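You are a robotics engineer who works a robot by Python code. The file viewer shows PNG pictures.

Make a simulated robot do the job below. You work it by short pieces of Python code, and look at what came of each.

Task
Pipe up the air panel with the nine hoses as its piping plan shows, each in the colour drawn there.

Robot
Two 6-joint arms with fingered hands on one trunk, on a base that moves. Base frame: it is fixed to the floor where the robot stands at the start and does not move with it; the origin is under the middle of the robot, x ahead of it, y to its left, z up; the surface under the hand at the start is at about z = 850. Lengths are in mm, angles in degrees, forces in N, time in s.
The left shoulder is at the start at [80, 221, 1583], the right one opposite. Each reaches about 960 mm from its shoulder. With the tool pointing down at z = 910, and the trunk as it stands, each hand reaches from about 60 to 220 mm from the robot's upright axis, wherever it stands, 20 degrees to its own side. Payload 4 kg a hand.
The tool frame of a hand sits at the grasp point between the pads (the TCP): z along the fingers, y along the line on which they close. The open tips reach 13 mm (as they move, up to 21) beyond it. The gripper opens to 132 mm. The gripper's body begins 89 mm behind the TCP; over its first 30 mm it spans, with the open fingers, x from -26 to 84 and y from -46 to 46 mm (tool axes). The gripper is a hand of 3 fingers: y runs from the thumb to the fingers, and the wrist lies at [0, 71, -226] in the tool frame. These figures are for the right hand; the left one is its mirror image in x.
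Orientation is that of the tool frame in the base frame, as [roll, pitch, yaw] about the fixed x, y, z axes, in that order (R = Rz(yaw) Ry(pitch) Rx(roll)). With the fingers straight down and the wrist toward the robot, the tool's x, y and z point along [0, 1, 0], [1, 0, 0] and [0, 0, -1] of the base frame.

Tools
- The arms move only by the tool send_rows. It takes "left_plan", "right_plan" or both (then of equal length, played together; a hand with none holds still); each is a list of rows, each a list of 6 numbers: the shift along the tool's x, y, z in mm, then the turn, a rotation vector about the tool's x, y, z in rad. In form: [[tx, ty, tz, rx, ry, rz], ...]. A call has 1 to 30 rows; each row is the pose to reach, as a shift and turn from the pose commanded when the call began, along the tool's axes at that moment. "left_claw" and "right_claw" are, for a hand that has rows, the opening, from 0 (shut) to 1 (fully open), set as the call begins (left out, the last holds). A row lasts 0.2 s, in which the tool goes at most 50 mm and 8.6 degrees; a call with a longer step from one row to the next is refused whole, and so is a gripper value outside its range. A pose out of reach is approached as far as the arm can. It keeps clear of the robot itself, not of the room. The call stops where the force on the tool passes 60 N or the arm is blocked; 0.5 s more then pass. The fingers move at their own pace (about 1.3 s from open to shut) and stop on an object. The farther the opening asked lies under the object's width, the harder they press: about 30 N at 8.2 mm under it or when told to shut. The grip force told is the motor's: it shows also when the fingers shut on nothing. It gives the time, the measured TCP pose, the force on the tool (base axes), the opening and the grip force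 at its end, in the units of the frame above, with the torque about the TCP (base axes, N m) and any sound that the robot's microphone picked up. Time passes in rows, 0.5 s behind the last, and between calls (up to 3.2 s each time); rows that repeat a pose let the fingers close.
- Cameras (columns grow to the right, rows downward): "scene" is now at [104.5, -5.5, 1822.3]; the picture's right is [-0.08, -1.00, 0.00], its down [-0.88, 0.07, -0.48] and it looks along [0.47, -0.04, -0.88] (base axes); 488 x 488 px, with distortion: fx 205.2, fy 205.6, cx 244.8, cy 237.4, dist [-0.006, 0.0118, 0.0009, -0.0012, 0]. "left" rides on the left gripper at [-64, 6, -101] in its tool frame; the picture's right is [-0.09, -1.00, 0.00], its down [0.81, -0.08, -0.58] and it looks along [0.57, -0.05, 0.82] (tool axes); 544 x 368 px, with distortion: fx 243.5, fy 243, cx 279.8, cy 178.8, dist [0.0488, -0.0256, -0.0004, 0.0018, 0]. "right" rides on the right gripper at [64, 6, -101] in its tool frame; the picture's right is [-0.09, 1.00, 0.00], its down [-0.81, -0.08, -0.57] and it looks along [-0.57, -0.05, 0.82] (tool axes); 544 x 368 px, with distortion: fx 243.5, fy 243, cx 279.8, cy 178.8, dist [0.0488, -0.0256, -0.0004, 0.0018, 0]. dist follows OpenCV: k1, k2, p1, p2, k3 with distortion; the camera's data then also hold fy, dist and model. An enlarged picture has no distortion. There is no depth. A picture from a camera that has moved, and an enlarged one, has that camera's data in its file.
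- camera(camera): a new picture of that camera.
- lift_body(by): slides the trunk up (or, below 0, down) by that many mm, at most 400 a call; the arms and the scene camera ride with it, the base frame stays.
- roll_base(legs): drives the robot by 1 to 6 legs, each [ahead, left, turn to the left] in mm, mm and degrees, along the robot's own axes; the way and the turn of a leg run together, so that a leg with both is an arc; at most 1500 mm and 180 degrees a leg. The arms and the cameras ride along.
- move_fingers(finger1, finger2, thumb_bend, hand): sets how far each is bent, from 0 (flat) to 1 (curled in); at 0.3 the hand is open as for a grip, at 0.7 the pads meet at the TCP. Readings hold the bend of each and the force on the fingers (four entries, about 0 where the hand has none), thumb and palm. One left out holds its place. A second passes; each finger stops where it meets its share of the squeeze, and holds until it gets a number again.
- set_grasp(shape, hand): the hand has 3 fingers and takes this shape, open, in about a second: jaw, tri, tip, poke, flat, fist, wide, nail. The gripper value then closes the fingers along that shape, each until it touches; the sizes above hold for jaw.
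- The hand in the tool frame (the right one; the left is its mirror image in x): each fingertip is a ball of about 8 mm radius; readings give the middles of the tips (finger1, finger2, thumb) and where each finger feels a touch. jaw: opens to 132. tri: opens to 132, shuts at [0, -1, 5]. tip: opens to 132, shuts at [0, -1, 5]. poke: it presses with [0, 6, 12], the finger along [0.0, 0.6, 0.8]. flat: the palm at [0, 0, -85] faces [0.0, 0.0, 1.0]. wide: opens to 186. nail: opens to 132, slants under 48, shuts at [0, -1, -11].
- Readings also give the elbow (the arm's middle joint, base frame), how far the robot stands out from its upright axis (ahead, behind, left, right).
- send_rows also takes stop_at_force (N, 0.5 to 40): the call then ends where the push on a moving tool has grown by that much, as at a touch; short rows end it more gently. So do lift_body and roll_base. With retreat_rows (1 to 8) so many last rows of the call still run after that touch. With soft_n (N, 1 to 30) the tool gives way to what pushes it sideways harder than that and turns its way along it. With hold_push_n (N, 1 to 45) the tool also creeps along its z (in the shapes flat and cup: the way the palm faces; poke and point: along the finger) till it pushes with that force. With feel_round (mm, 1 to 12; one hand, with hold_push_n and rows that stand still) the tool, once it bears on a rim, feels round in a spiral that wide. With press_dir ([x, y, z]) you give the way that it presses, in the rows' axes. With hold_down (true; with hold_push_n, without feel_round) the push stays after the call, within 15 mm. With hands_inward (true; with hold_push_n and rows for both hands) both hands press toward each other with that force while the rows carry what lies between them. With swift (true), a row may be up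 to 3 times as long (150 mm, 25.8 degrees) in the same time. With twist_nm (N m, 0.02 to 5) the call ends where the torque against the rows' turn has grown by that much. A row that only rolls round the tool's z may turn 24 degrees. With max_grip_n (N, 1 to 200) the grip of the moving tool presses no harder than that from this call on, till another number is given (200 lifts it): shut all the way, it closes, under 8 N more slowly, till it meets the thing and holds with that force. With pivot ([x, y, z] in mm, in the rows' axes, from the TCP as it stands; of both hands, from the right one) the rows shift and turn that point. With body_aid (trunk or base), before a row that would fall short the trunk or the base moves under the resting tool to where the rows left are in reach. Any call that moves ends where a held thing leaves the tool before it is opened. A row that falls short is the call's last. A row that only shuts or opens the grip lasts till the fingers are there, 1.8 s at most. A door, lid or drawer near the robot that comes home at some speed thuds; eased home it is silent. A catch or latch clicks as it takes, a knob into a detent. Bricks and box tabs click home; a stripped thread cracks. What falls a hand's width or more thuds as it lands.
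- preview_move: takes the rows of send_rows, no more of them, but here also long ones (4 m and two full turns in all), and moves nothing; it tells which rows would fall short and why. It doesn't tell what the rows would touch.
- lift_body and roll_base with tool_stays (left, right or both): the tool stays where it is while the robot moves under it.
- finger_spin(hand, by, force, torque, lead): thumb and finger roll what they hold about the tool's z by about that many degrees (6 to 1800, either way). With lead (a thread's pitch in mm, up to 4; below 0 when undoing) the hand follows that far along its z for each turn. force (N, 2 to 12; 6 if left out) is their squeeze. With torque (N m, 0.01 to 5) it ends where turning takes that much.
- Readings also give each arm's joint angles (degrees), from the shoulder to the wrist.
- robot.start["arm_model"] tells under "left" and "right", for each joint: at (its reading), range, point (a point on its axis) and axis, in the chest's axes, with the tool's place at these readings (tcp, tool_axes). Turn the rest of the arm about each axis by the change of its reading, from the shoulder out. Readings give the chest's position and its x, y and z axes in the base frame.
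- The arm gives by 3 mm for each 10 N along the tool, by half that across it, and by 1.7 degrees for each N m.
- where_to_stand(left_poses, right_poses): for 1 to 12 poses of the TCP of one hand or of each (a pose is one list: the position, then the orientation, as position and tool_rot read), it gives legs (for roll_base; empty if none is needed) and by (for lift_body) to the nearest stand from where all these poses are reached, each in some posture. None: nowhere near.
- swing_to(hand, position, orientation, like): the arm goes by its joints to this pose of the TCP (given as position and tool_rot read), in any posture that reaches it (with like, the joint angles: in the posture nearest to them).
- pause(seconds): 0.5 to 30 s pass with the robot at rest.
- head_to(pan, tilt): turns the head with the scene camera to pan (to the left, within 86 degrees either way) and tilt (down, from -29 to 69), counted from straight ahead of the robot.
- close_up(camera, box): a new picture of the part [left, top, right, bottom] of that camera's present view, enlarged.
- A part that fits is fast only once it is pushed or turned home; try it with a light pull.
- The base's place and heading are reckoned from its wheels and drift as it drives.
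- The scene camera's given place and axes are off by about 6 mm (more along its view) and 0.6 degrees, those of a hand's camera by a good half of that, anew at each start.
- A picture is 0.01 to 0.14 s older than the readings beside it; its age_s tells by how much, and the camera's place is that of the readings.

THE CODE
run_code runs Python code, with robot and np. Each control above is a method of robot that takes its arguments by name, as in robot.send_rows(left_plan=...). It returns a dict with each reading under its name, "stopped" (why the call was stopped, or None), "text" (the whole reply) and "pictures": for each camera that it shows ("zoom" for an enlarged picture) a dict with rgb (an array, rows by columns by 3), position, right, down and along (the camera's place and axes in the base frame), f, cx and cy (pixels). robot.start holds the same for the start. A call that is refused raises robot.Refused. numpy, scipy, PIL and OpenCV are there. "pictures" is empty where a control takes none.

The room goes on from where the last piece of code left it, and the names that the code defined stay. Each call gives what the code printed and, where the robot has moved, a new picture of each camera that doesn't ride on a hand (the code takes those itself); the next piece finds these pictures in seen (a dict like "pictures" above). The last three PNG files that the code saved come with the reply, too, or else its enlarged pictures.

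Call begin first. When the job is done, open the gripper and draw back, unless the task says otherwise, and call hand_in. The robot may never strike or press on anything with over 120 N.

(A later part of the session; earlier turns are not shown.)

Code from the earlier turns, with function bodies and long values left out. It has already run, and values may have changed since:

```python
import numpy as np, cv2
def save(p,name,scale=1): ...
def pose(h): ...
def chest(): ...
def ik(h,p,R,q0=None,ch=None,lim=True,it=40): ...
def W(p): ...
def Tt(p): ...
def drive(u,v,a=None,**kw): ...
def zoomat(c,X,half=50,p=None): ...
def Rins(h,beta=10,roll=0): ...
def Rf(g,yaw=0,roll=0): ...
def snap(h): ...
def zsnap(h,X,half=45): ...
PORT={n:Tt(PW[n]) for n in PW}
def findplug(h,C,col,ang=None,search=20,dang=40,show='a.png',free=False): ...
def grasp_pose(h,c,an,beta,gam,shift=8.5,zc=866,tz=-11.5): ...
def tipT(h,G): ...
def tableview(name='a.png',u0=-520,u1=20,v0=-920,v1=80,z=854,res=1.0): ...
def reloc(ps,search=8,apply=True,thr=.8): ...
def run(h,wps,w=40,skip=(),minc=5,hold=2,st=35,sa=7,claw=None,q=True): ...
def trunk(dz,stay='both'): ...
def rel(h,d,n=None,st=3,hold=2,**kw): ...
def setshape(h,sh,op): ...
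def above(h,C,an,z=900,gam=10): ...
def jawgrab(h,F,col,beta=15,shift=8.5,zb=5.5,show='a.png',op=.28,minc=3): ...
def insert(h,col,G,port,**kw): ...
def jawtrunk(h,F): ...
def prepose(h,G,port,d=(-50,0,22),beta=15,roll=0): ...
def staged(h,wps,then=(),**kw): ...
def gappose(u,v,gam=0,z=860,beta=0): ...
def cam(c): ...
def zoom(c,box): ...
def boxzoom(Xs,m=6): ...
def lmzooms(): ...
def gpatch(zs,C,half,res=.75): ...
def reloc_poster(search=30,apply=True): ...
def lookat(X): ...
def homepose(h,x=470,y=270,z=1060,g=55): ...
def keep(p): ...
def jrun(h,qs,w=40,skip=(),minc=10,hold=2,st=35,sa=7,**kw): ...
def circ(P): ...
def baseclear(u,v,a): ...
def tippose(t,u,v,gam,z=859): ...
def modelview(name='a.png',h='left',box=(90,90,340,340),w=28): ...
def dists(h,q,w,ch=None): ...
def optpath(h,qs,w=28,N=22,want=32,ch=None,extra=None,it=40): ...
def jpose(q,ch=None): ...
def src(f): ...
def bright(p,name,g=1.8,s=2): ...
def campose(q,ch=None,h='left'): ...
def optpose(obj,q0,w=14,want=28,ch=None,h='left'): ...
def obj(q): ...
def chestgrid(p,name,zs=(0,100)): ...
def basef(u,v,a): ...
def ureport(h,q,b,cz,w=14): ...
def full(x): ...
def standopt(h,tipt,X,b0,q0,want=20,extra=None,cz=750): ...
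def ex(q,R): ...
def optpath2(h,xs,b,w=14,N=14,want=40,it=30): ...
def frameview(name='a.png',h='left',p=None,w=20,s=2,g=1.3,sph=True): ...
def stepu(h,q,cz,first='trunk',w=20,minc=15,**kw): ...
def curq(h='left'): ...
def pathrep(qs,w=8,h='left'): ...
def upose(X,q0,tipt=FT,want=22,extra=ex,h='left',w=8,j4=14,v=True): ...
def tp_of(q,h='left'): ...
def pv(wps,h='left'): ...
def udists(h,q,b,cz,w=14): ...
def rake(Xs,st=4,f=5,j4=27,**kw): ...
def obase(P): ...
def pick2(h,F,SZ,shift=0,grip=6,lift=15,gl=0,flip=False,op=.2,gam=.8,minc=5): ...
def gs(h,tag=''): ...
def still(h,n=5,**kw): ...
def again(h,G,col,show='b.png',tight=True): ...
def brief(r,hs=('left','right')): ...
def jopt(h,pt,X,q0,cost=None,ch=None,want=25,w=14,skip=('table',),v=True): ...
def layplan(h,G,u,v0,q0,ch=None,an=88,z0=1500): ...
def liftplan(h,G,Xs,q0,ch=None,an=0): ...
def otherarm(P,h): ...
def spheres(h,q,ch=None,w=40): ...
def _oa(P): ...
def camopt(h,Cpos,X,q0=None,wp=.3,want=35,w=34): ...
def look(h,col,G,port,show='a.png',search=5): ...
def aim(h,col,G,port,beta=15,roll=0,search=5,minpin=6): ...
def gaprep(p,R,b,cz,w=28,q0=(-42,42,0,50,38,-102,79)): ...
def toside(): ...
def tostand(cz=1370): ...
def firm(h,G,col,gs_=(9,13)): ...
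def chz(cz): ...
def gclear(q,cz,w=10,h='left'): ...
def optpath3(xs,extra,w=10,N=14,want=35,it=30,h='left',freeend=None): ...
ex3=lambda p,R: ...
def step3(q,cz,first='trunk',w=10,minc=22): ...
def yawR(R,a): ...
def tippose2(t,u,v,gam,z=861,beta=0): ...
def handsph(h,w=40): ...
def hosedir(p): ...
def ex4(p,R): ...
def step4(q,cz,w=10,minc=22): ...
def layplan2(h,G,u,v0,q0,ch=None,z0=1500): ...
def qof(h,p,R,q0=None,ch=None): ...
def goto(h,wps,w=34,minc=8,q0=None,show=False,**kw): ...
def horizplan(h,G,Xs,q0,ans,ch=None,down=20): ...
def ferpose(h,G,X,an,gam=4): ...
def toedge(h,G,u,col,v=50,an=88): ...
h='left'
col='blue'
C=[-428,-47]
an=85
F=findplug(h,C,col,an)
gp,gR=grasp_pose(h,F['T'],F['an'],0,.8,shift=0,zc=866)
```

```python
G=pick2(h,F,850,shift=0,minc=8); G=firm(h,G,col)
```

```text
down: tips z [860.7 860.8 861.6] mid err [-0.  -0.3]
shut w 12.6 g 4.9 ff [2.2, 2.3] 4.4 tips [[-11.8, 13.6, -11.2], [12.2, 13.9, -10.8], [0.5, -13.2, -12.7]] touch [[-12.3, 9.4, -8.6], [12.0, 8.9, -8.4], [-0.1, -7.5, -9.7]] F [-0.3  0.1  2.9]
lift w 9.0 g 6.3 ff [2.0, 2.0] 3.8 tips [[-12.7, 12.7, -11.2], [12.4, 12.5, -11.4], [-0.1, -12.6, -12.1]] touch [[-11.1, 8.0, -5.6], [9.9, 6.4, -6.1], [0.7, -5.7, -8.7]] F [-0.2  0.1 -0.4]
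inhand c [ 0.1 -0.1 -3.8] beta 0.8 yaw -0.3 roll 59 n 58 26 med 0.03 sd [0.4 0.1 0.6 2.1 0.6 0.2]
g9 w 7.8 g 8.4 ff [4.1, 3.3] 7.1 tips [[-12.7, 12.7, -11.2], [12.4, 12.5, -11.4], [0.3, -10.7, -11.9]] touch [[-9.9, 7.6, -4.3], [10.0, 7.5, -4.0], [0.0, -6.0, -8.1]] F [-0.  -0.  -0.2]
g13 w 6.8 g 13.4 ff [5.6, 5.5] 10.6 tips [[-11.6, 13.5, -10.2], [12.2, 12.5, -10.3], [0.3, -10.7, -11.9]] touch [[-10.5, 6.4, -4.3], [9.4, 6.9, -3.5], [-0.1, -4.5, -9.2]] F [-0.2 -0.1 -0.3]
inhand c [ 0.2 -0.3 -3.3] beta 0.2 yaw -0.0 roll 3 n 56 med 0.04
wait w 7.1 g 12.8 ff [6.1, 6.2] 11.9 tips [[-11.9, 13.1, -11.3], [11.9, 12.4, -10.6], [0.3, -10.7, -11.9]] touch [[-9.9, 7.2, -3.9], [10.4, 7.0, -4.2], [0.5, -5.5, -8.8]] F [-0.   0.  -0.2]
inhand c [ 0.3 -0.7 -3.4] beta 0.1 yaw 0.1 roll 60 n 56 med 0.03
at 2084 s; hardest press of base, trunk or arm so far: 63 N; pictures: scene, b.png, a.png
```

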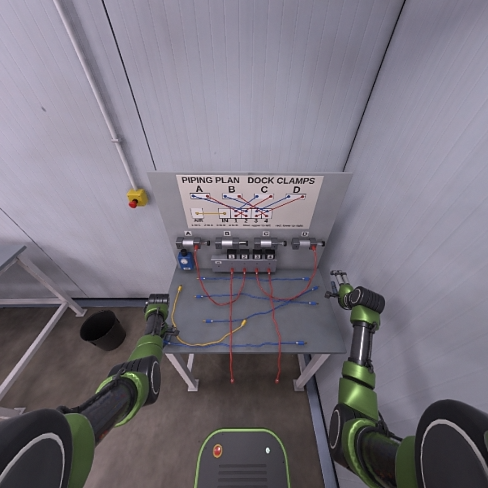

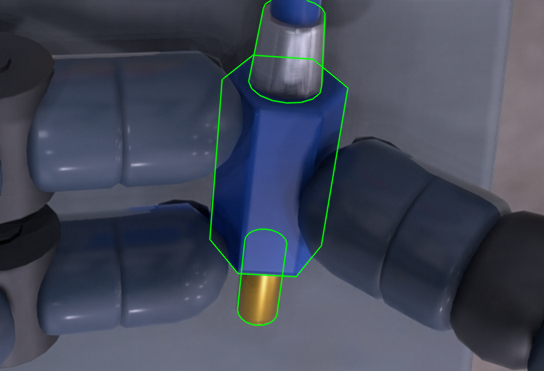

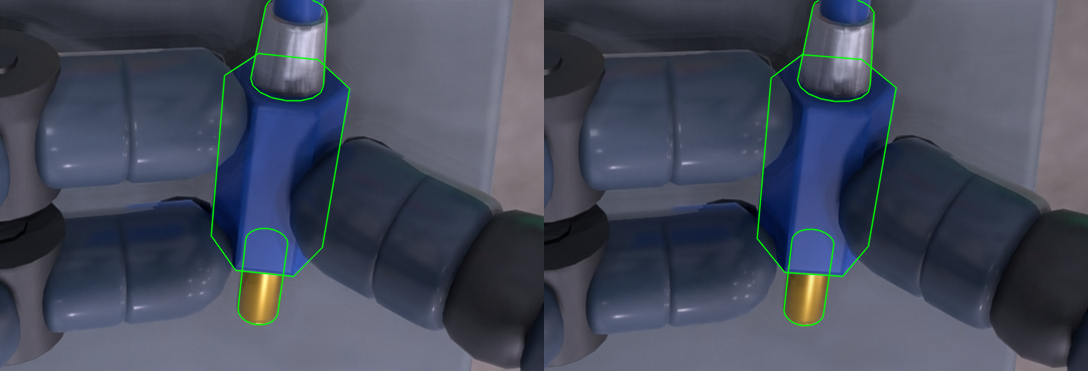

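```python
goto(h,[ferpose(h,G,[-410,-10,882],85,12),ferpose(h,G,[-395,48,880],86,16)],w=10,st=12,stop_at_force=3,minc=3); gs(h); tableview(u0=-560,v1=130);
```

```text
jrun left 12 (18, 'table', 'tip')
left T [-391.2   70.6  878. ] F [0.3 0.2 0.3] w 7.1 g 13.0 q [ 30  23   0  49 -13 -93 -32]
 w 7.1 g 13.0 ff [6.0, 6.2] 12.0 tips [[-11.7, 12.7, -11.2], [11.9, 12.4, -10.6], [0.3, -10.7, -11.9]] touch [[-10.4, 5.9, -3.7], [10.2, 7.2, -4.1], [0.8, -5.8, -9.2]] F [ 0.3  0.  -0.3]
at 2089 s; hardest press of base, trunk or arm so far: 63 N; pictures: scene, a.png
```

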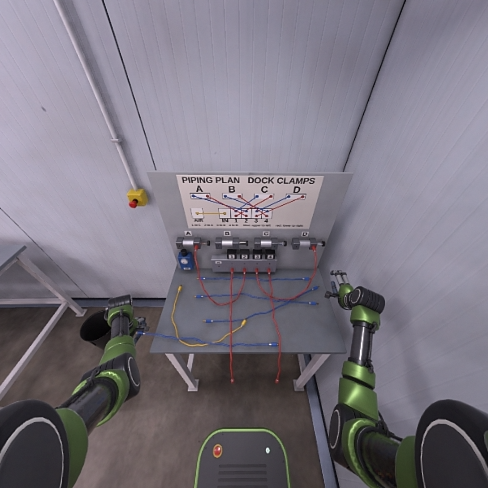

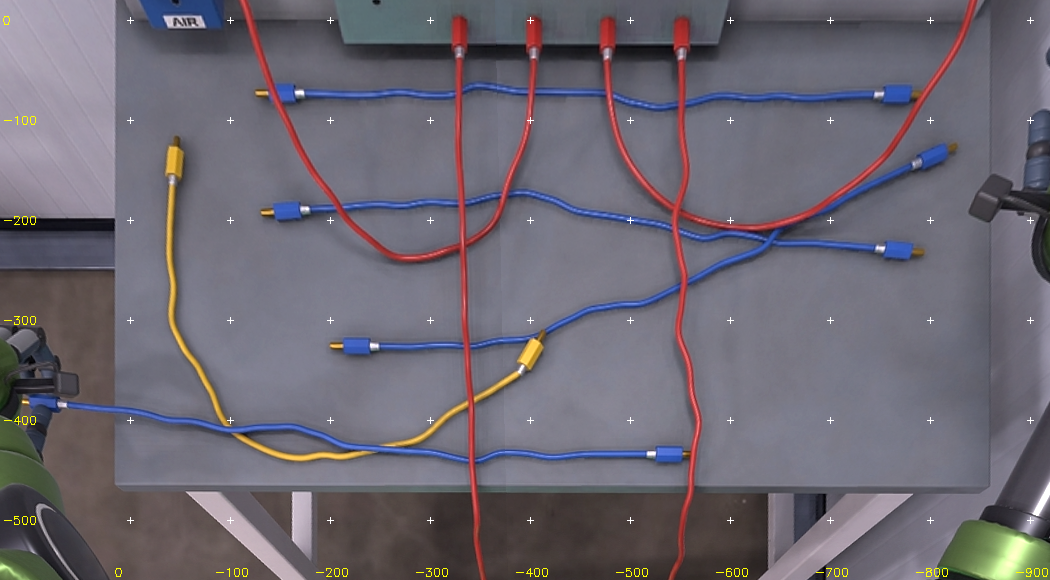

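```python
F=toedge(h,G,-395,col,v=52,an=87)
```

```text
UNSAFE left
left [-392.7   74.6  851.7] q [ 28.2  42.8   0.    8.2 -16.1 -79.5 -24.1] margin 6 err 8.2 jump 28 (82, 'apron', 'tip')
Traceback (most recent call last):
  File "code275", line 1, in <module>
    F=toedge(h,G,-395,col,v=52,an=87)
  File "code254", line 2, in toedge
    run(h,[ferpose(h,G,[u,v,855],an,8)],w=10,skip=('table',),st=8); still(h,6,**{h+'_claw':.35},max_grip_n=30); rel(h,[0,0,35],st=8); upd(robot.pause(seconds=.6))
    ~~~^^^^^^^^^^^^^^^^^^^^^^^^^^^^^^^^^^^^^^^^^^^^^^^^^^^^^^^^^^^
  File "code60", line 6, in run
    if not safe(h,wps,w,skip,minc): raise RuntimeError('unsafe path')
                                    ^^^^^^^^^^^^^^^^^^^^^^^^^^^^^^^^^
RuntimeError: unsafe path
at 2089 s; hardest press of base, trunk or arm so far: 63 N; pictures: none, as the robot has not moved
```

```python
trunk(-35); gs(h); F=toedge(h,G,-395,col,v=52,an=87)
```

```text
w 7.1 g 12.6 ff [6.0, 6.3] 11.9 tips [[-11.7, 12.7, -11.2], [11.9, 12.4, -10.6], [0.3, -10.7, -11.9]] touch [[-9.6, 7.0, -4.1], [9.8, 7.3, -3.9], [0.0, -5.6, -9.2]] F [-0.   0.1  0.1]
free plug [-391.2   69.7  829.2] an 81.9 pitch 31.1 n 174 40 med 0.06 tri [0.91, 0.91] offs [array([ 0.7, -0. ,  0.3])]
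[ 1.   0.  -0.2] [0.1 0.5 0.9] [None, (27, 7), (40, 7), (34, 7)]
[ 0.4 -0.3 -0.9] [0.9 0.1 0.4] [None, (14, 29), (-2, 29), (-15, 29)]
[-0.6 -0.1 -0.8] [ 0.8 -0.4 -0.5] [None, None, None, None]
[-0.9  0.4 -0.1] [-0.1 -0.5 -0.9] [None, None, None, None]
at 2102 s; hardest press of base, trunk or arm so far: 63 N; pictures: scene, a.png
```

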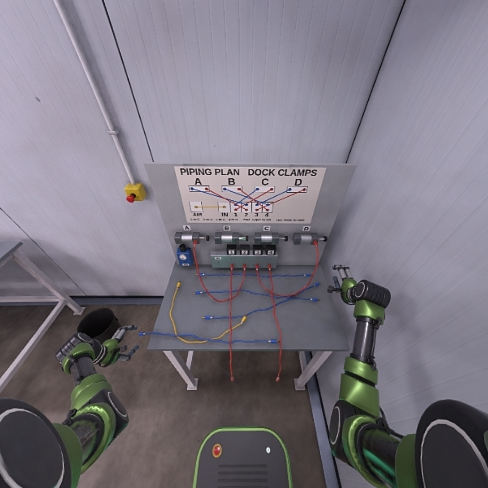

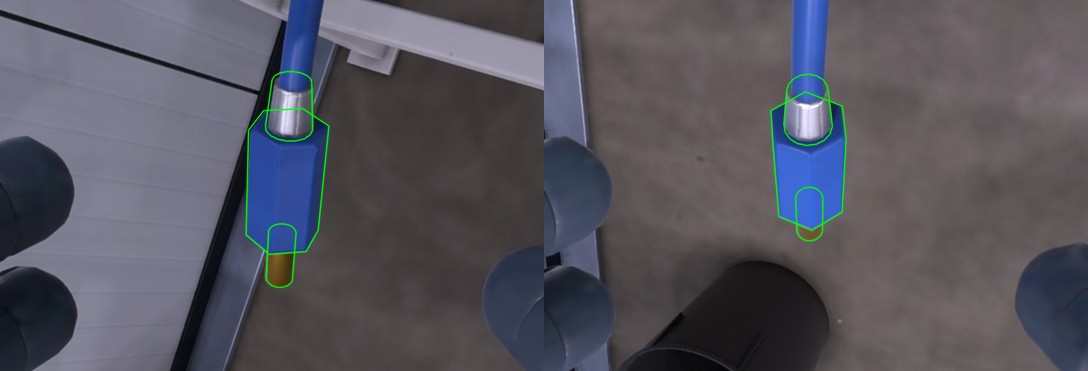

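```python
jawtrunk(h,F); G=jawgrab(h,F,col,zb=4.8)
```

```text
trunk to (np.float64(14.628859890264524), np.int64(1522))
refit d [ 0.9  0.7 -0.1] n 83 med 0.04
w 10.2 g 29.9 [[-11.9, 10.6, 5.1], [11.2, 14.9, 3.9], [-0.4, -10.3, 2.3]] [12.8, 14.3, 0.0, 0.0, 28.8, 0.0]
inhand c [8.2 2.4 5.3] beta 16.2 yaw -1.7 roll 33 n 50 16 med 0.04 sd [0.9 0.6 0.4 1.5 0.3 0.5]
at 2111 s; hardest press of base, trunk or arm so far: 63 N; pictures: scene, a.png
```

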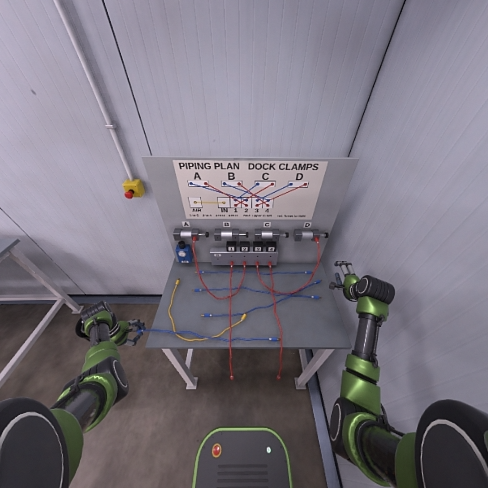

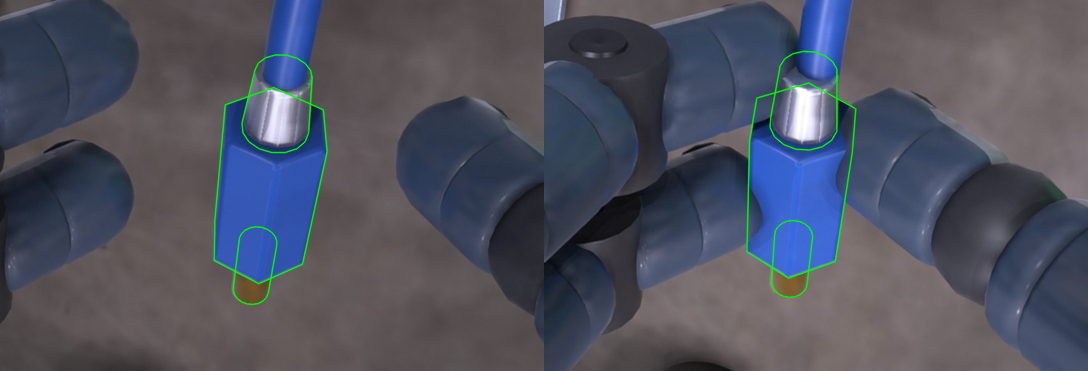

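```python
tp,tR=pose(h); run(h,[(tp+[0,10,60],tR)],w=14,st=15)
trunk(1582-chest()[0][2])
qs=liftplan(h,G,[(-390,150,910),(-390,240,930),(-390,310,950)],curq(h),an=80)
jrun(h,qs,w=14,st=15,stop_at_force=4); gs(h); tableview(u0=-560,v1=230);
```

```text
q [ 40.  18.   0.  62. -10. -82. -34.] pt [-390.  150.  910.] z [0.53, 0.14, -0.84] x [-0.08, 0.99, 0.12] (184, 'apron', 'cam')
q [ 47.  21.   0.  58. -10. -70. -35.] pt [-390.  240.  930.] z [0.62, 0.28, -0.73] x [-0.16, 0.96, 0.23] (233, 'apron', 'cam')
q [ 52.  28.   0.  48.  -9. -63. -38.] pt [-390.  310.  950.] z [0.66, 0.33, -0.68] x [-0.2, 0.94, 0.27] (279, 'arm', 'up')
jrun left 19 (71, 'table', 'tip')
left T [-393.8  322.3  950.7] F [0.3 0.4 0.2] w 10.3 g 29.6 q [ 52  28   0  49  -9 -63 -38]
 w 10.3 g 29.6 ff [13.1, 15.0] 29.8 tips [[-11.9, 10.6, 5.1], [11.2, 14.9, 3.9], [-0.1, -9.0, 1.5]] touch [[-10.1, 7.4, 3.5], [10.7, 10.0, 3.4], [-0.1, -3.7, 2.7]] F [ 0.1 -0.1 -0.7]
at 2129 s; hardest press of base, trunk or arm so far: 63 N; pictures: scene, a.png
```

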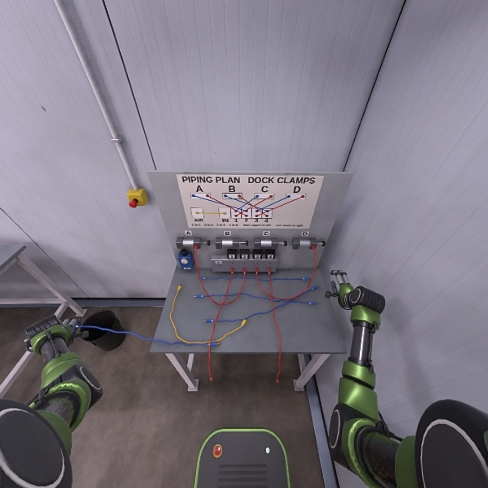

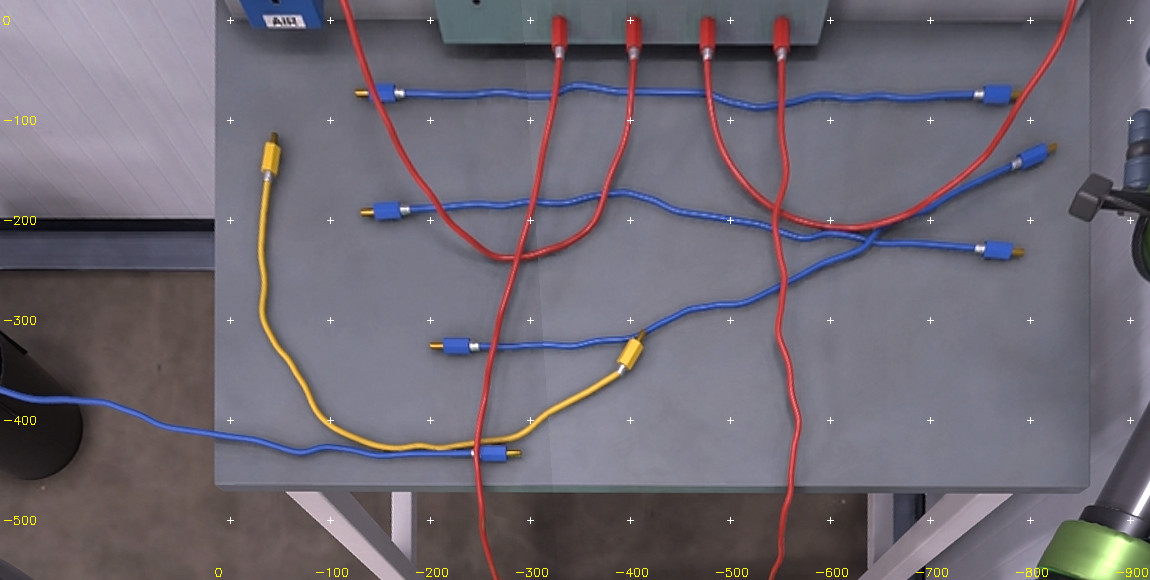

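```python
qs=liftplan(h,G,[(-390,275,1050),(-400,180,1220)],curq(h),an=70)
qs+=liftplan(h,G,[(-415,10,1360)],qs[-1],an=35); qs+=liftplan(h,G,[(-425,-150,1420)],qs[-1],an=0)
print(np.round(qs)); jrun(h,qs,w=14,st=25); gs(h); tableview(u0=-560,v1=230);
```

```text
q [ 53.  22.   0.  76.  -4. -83. -49.] pt [-390.  275. 1050.] z [0.71, 0.21, -0.67] x [-0.07, 0.97, 0.23] (279, 'arm', 'up')
q [  51.   14.    0.  113.    5. -107.  -47.] pt [-400.  180. 1220.] z [0.83, 0.15, -0.54] x [-0.05, 0.98, 0.2] (279, 'arm', 'up')
q [  50.    5.    0.  139.   32. -107.  -53.] pt [-415.   10. 1360.] z [0.96, -0.23, -0.15] x [0.26, 0.91, 0.31] (279, 'arm', 'up')
q [  40.    5.    0.  139.   59. -107.  -54.] pt [-425. -150. 1420.] z [0.68, -0.72, 0.12] x [0.68, 0.69, 0.25] (279, 'arm', 'up')
[[  53.   22.    0.   76.   -4.  -83.  -49.]
 [  51.   14.    0.  113.    5. -107.  -47.]
 [  50.    5.    0.  139.   32. -107.  -53.]
 [  40.    5.    0.  139.   59. -107.  -54.]]
jrun left 32 (255, 'table', 'cam')
left T [-415.6 -143.4 1419.2] F [-0.9  0.4 -0.8] w 10.7 g 29.6 q [  40    4    0  139   59 -107  -55]
 w 10.7 g 29.6 ff [10.9, 15.8] 29.6 tips [[-11.9, 10.6, 5.1], [11.2, 14.9, 3.9], [-0.1, -9.0, 1.5]] touch [[-9.9, 7.3, 2.1], [10.6, 9.6, 4.1], [0.6, -4.6, 2.8]] F [-0.3 -0.4 -0.9]
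at 2140 s; hardest press of base, trunk or arm so far: 63 N; pictures: scene, a.png
```

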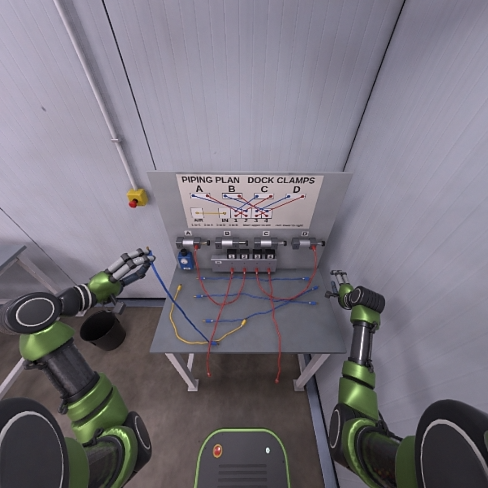

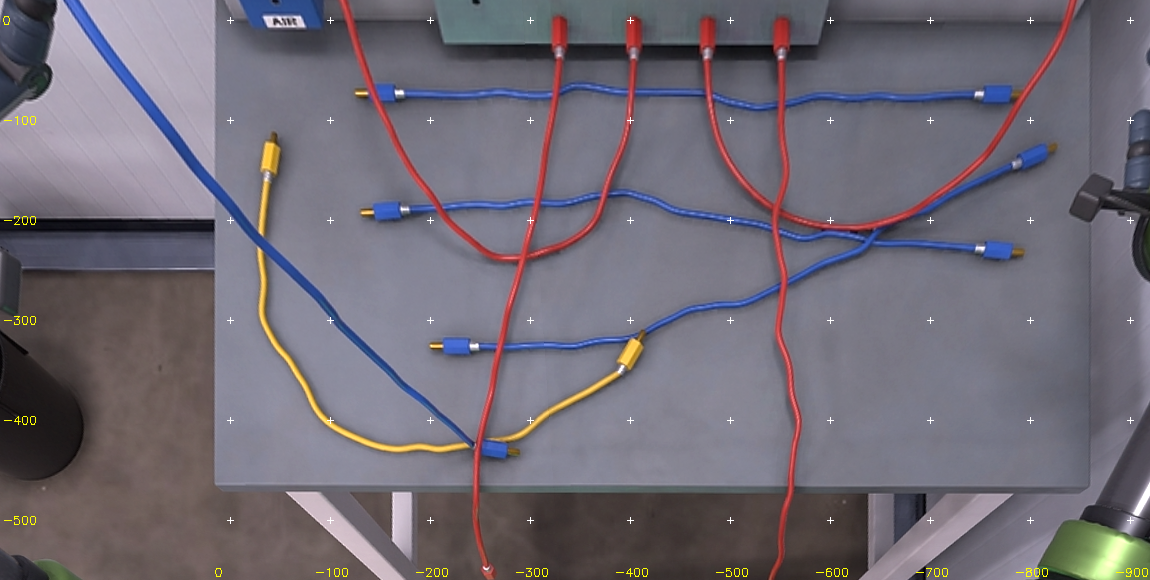

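```python
qs=liftplan(h,G,[(-430,-250,1440),(-430,-290,1480)],curq(h),an=0)
jrun(h,qs,w=14,st=15); gs(h); tableview(u0=-560,v1=230);
save(zoomat('scene',W([-430,-260,880]),25),'b.png',1.3)
```

```text
q [  26.    5.    0.  139.   64. -107.  -46.] pt [-430. -250. 1440.] z [0.5, -0.85, 0.19] x [0.84, 0.52, 0.14] (279, 'arm', 'up')
q [  19.   10.    0.  139.   68. -107.  -39.] pt [-430. -290. 1480.] z [0.41, -0.88, 0.24] x [0.89, 0.44, 0.12] (279, 'arm', 'up')
jrun left 11 (279, 'arm', 'up')
left T [-418.1 -285.  1477.3] F [ 0.1 -0.5 -0.7] w 10.9 g 29.7 q [  20   10    0  139   68 -107  -40]
 w 10.9 g 29.7 ff [10.6, 15.9] 29.7 tips [[-11.9, 10.6, 5.1], [11.2, 14.9, 3.9], [-0.1, -9.0, 1.5]] touch [[-10.1, 7.1, 2.0], [10.8, 10.3, 4.1], [0.0, -3.4, 1.8]] F [ 0.2 -0.4 -0.3]
at 2147 s; hardest press of base, trunk or arm so far: 63 N; pictures: scene, a.png, b.png
```

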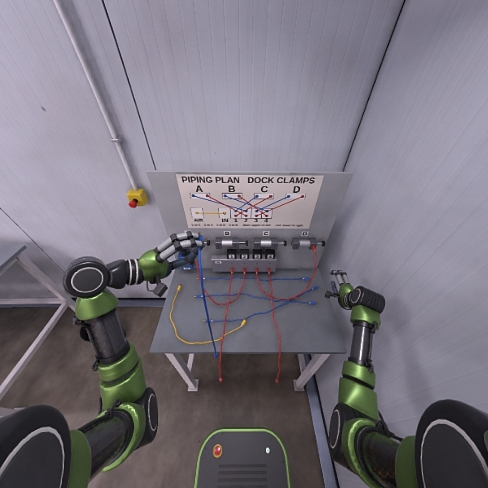

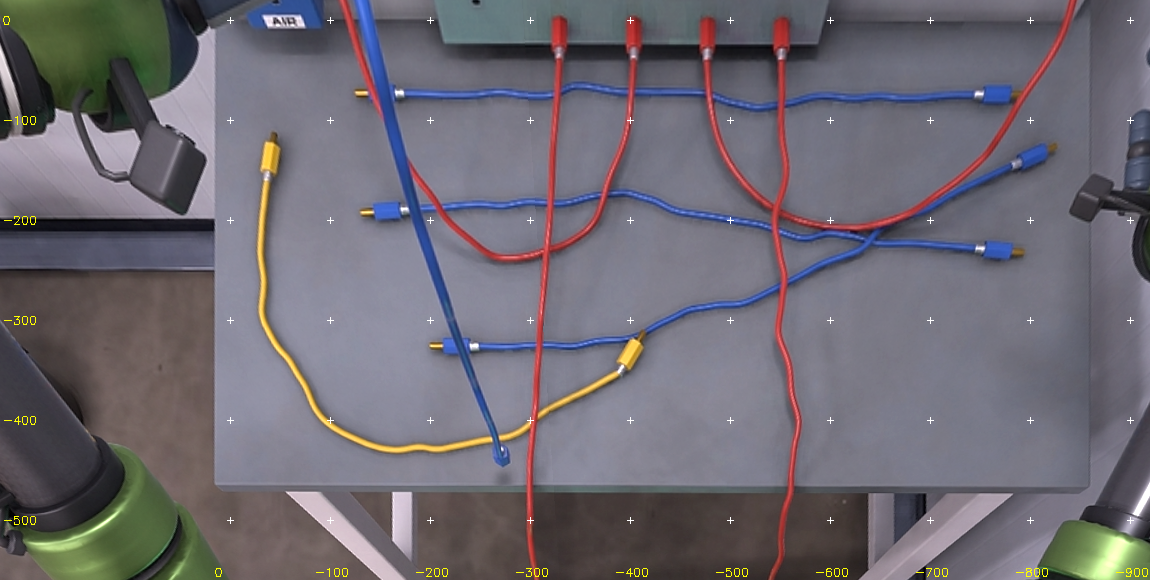

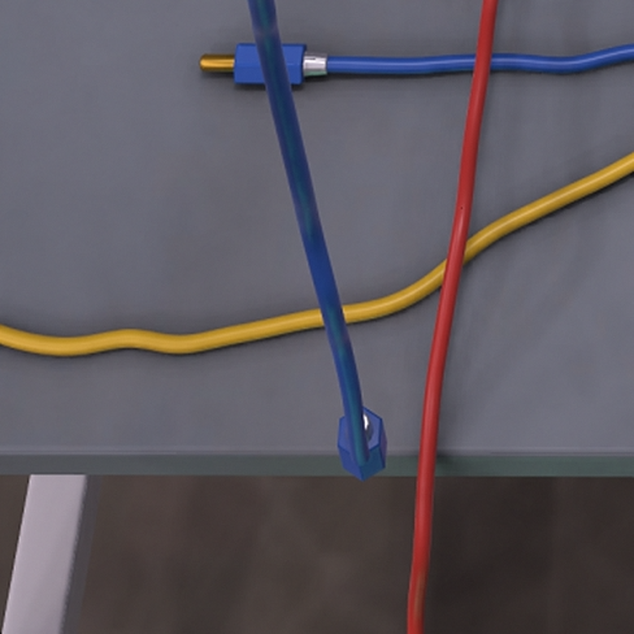

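```python
qs=liftplan(h,G,[(-440,-330,1530)],curq(h),an=0); jrun(h,qs,w=14,st=20)
drive(-950,-420,tool_stays='right'); vt=-425
qs=liftplan(h,G,[(-530,-400,1510),(-530,vt,1400),(-530,vt,1250),(-530,vt,1030)],curq(h))
jrun(h,qs,w=14); gs(h); tableview(u0=-660,v1=130);
```

```text
q [  13.   17.    0.  139.   72. -107.  -33.] pt [-440. -330. 1530.] z [0.29, -0.91, 0.29] x [0.93, 0.33, 0.13] (279, 'arm', 'up')
jrun left 4 (279, 'arm', 'up')
left T [-426.1 -327.9 1528.7] F [-0.5  0.3 -0.2] w 10.9 g 29.8 q [  13   17    0  139   72 -107  -33]
base [-949.4 -415.2    0. ] None [719.0, 290.0, 353.0, 423.0]
q [   6.   13.    0.  139.   74. -107.  -34.] pt [-530. -400. 1510.] z [0.13, -0.94, 0.3] x [0.98, 0.16, 0.08] (280, 'arm', 'up')
q [  -0.    1.    0.  139.   57. -107.  -40.] pt [-530. -425. 1400.] z [0.25, -0.96, 0.1] x [0.97, 0.25, -0.0] (280, 'arm', 'up')
q [ -13.   -9.    0.  139.   19. -107.  -43.] pt [-530. -425. 1250.] z [0.43, -0.82, -0.37] x [0.9, 0.43, 0.09] (254, 'arm', 'tip')
q [-24. -11.   0. 113.  -2. -91. -44.] pt [-530. -425. 1030.] z [0.37, -0.63, -0.68] x [0.91, 0.38, 0.15] (210, 'apron', 'finger')
jrun left 18 (166, 'table', 'finger')
left T [-518.4 -419.3 1028.7] F [-0.9  1.1 -0.2] w 11.1 g 29.5 q [-24 -11   0 112  -2 -90 -44]
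 w 11.1 g 29.5 ff [10.5, 16.2] 28.5 tips [[-11.9, 10.6, 5.1], [11.2, 14.9, 3.9], [-0.1, -9.0, 1.5]] touch [[-9.7, 7.2, 2.1], [11.1, 9.9, 3.9], [0.1, -3.2, 1.1]] F [-0.5 -0.3 -0.8]
at 2164 s; hardest press of base, trunk or arm so far: 63 N; pictures: scene, a.png
```

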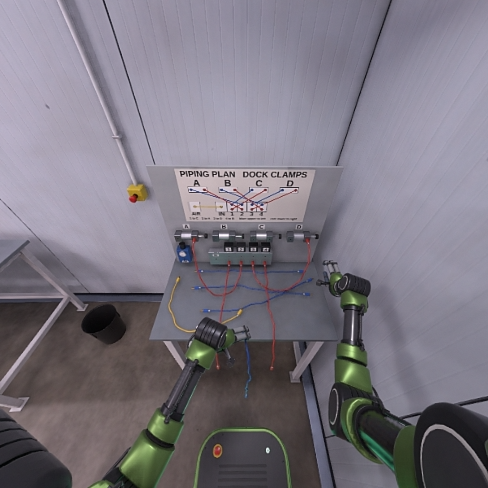

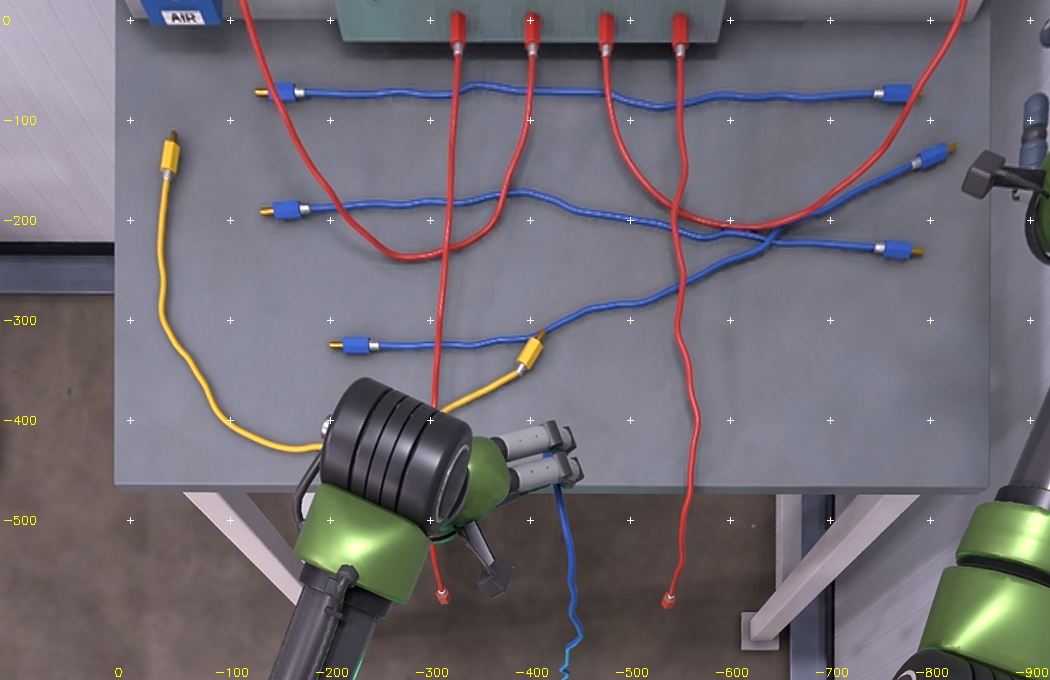

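```python
qs=liftplan(h,G,[(-420,vt,1000),(-330,vt,1000)],curq(h)); jrun(h,qs,w=14); gs(h)
drive(-720,-440,tool_stays='both'); lookat([0,-400,1100]); reloc_poster()
print(Tt(pose('right')[0]),curq('right').round())
G=again(h,G,col); tableview(u0=-660,v1=130);
```

```text
q [-21.   2.   0.  93.  -6. -81. -45.] pt [-420. -425. 1000.] z [0.46, -0.58, -0.68] x [0.88, 0.4, 0.25] (162, 'apron', 'finger')
q [-17.  15.   0.  77.  -7. -76. -48.] pt [-330. -425. 1000.] z [0.48, -0.57, -0.67] x [0.87, 0.41, 0.28] (162, 'apron', 'finger')
jrun left 7 (125, 'table', 'finger')
left T [-316.6 -416.9 1001.5] F [-0.4  0.4 -0.2] w 11.2 g 30.0 q [-17  15   0  78  -7 -76 -48]
 w 11.2 g 30.0 ff [10.2, 16.3] 28.8 tips [[-11.9, 10.6, 5.1], [11.2, 14.9, 3.9], [-0.1, -9.0, 1.5]] touch [[-10.4, 6.5, 1.0], [10.8, 10.1, 5.1], [0.1, -2.8, 3.3]] F [ 0.8 -0.2 -0.7]
base [-732.6 -442.4   -0.6] None [489.0, 290.0, 330.0, 402.0]
poster n 14 shift [-4.12, 0.5, -0.17] med 0.05
[-261.9 -792.2 1110.3] [ 33. -22.   0. 124.  16. -76. -33.]
inhand c [6.7 3.6 3.4] beta 25.8 yaw -4.0 roll 29 n 38 med 0.03
at 2181 s; hardest press of base, trunk or arm so far: 63 N; pictures: scene, b.png, a.png
```

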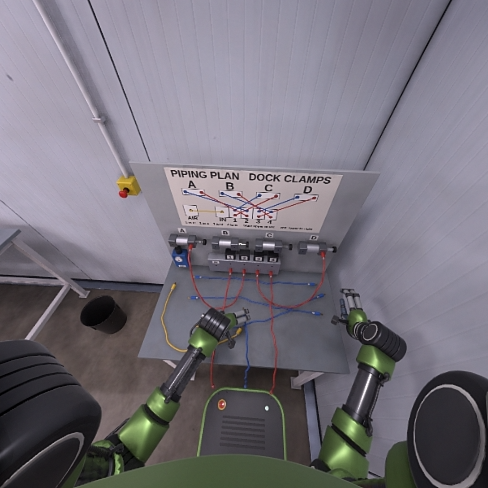

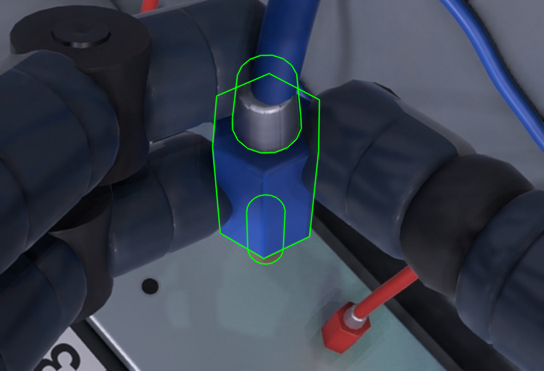

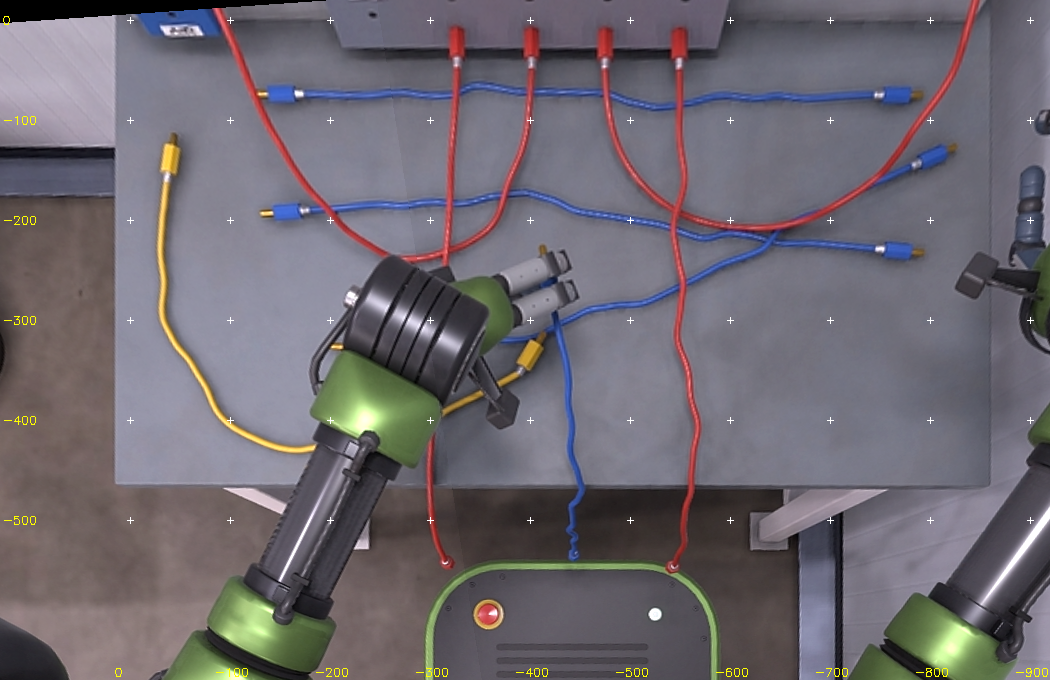

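```python
port='U4'; RO=-15; BE=26; v=PORT[port][1]
run('right',[(W([-240,-785,1110]),Rf(70))])
pp=prepose(h,G,port,roll=RO,beta=BE); fin=prepose(h,G,port,(18,0,0),roll=RO,beta=BE)
staged(h,[(W([-210,v+30,1010]),Rins(h,32,RO)),pp],then=[fin],w=14,st=22,hold=3); reloc([snap(h)])
G=again(h,G,col); BE=np.degrees(np.arcsin(G['Rt'][2,0]))
G=aim(h,col,G,port,roll=RO,beta=BE,minpin=0)
```

```text
staged [1557. 1557. 1557.] [16, 16, 13]
reloc ['D1', 'U2', 'U4'] shift [-0.1 -1.6 -0.8] rms 0.56
inhand c [7.4 3.8 3.9] beta 32.3 yaw -5.3 roll 28 n 29 med 0.05
inhand c [6.6 4.  2.6] beta 33.2 yaw -5.1 roll 29 n 30 0 med 0.07 sd [2.  0.6 0.7 2.  0.9 1.2]
  tip-port [-15.6   2.4  -0.2] dir [-0.2 -0.8] hole (array([0. , 1.5, 0.2]), np.float64(3.69), 41, 0.03)
inhand c [7.3 3.9 3.6] beta 33.0 yaw -6.4 roll 29 n 30 0 med 0.10 sd [2.1 0.6 0.7 2.  0.9 1.3]
  tip-port [-5.9  1.7  1.1] dir [ 0.9 -0.2] hole (array([0. , 1.7, 3. ]), np.float64(2.97), 26, 0.11)
err [ 5.9 -0.   2. ]
at 2194 s; hardest press of base, trunk or arm so far: 63 N; pictures: scene, b.png, a.png
```

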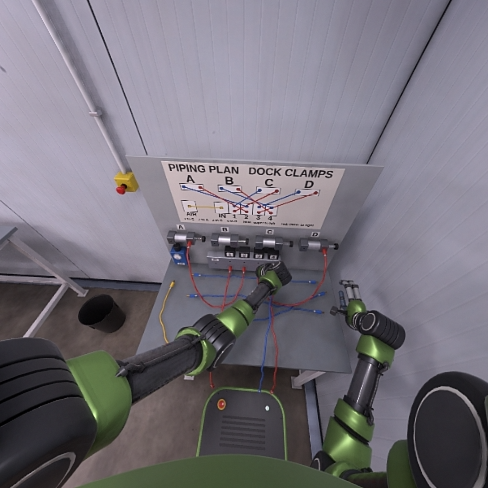

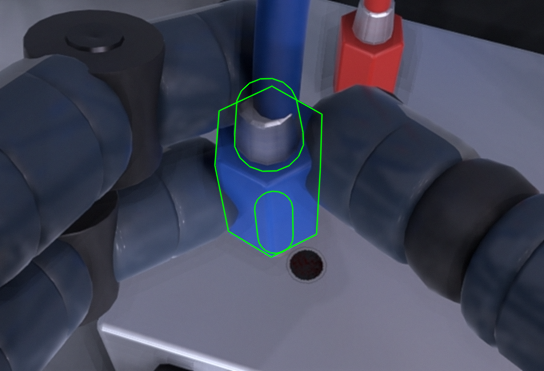

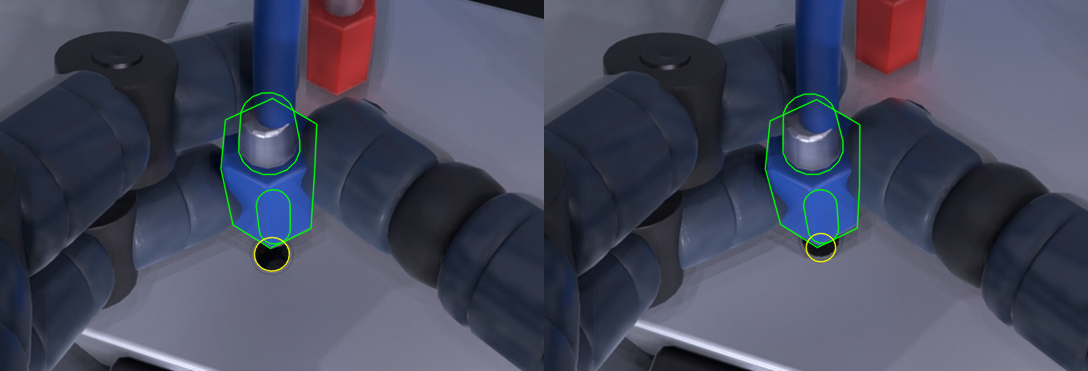

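```python
G['hole']=PORT[port]+np.array([0,1.5,0.2]); G['err']=G['hole']-tipT(h,G); print(G['err'])
insert(h,col,G,port)
```

```text
[ 5.9 -0.2 -0.9]
 push -1.7:-2,0,1 -1.3:-5,-0,1 2.8:-8,0,2 []
Traceback (most recent call last):
  File "code284", line 2, in <module>
    insert(h,col,G,port)
    ~~~~~~^^^^^^^^^^^^^^
  File "code87", line 31, in insert
    if not ok: save(zsnap(h,W(PORT[port]+[-15,0,0]),45),'b.png',1.5); raise RuntimeError('no snap')
                                                                      ^^^^^^^^^^^^^^^^^^^^^^^^^^^^^
RuntimeError: no snap
at 2203 s; hardest press of base, trunk or arm so far: 63 N; pictures: scene, b.png
```

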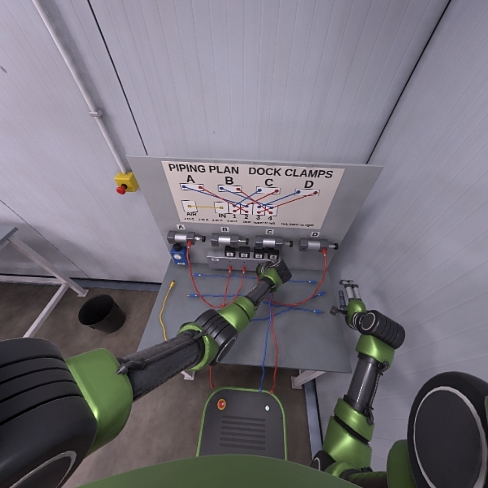

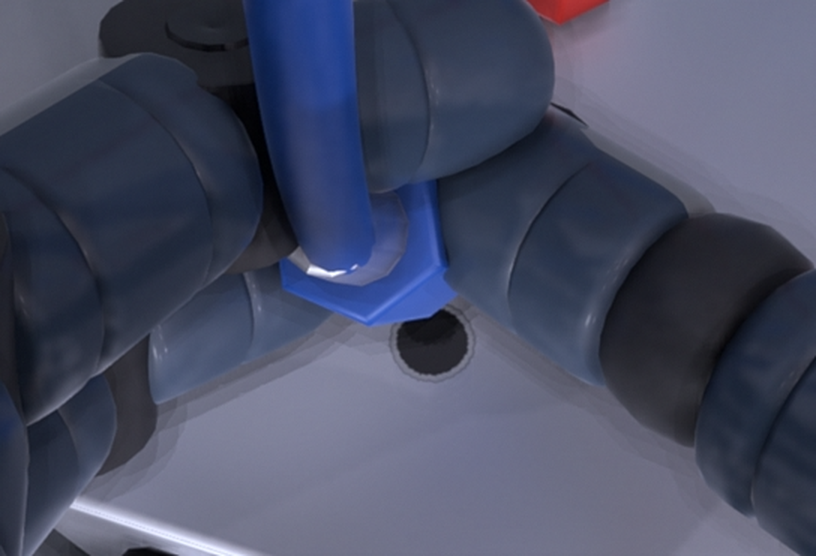

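```python
gs(h); r=rel(h,[-5,0,0],st=2,hold=2); r=rel(h,[-12,0,0],st=4,hold=2); gs(h)
z=zsnap(h,pose(h)[0],60); save(z,'b.png',1.5); z2=zoomat('scene',pose(h)[0],20); save(z2,'a.png',1.2)
```

```text
w 9.8 g 30.5 ff [7.4, 18.8] 26.7 tips [[-11.9, 2.9, 0.6], [12.2, 17.4, 5.1], [-0.3, -4.3, -1.5]] touch [[-6.0, 6.6, -4.0], [9.8, 13.3, 4.6], [1.4, 0.9, -0.9]] F [-8.3  0.4  1.9]
 w 9.3 g 29.8 ff [0.1, 17.8] 25.5 tips [[-12.3, 2.2, 1.2], [12.2, 17.4, 5.1], [-0.3, -4.3, -1.5]] touch [None, [9.9, 13.8, 4.9], [1.6, 0.8, 0.0]] F [-0.4  0.1 -0.1]
at 2206 s; hardest press of base, trunk or arm so far: 63 N; pictures: scene, b.png, a.png
```

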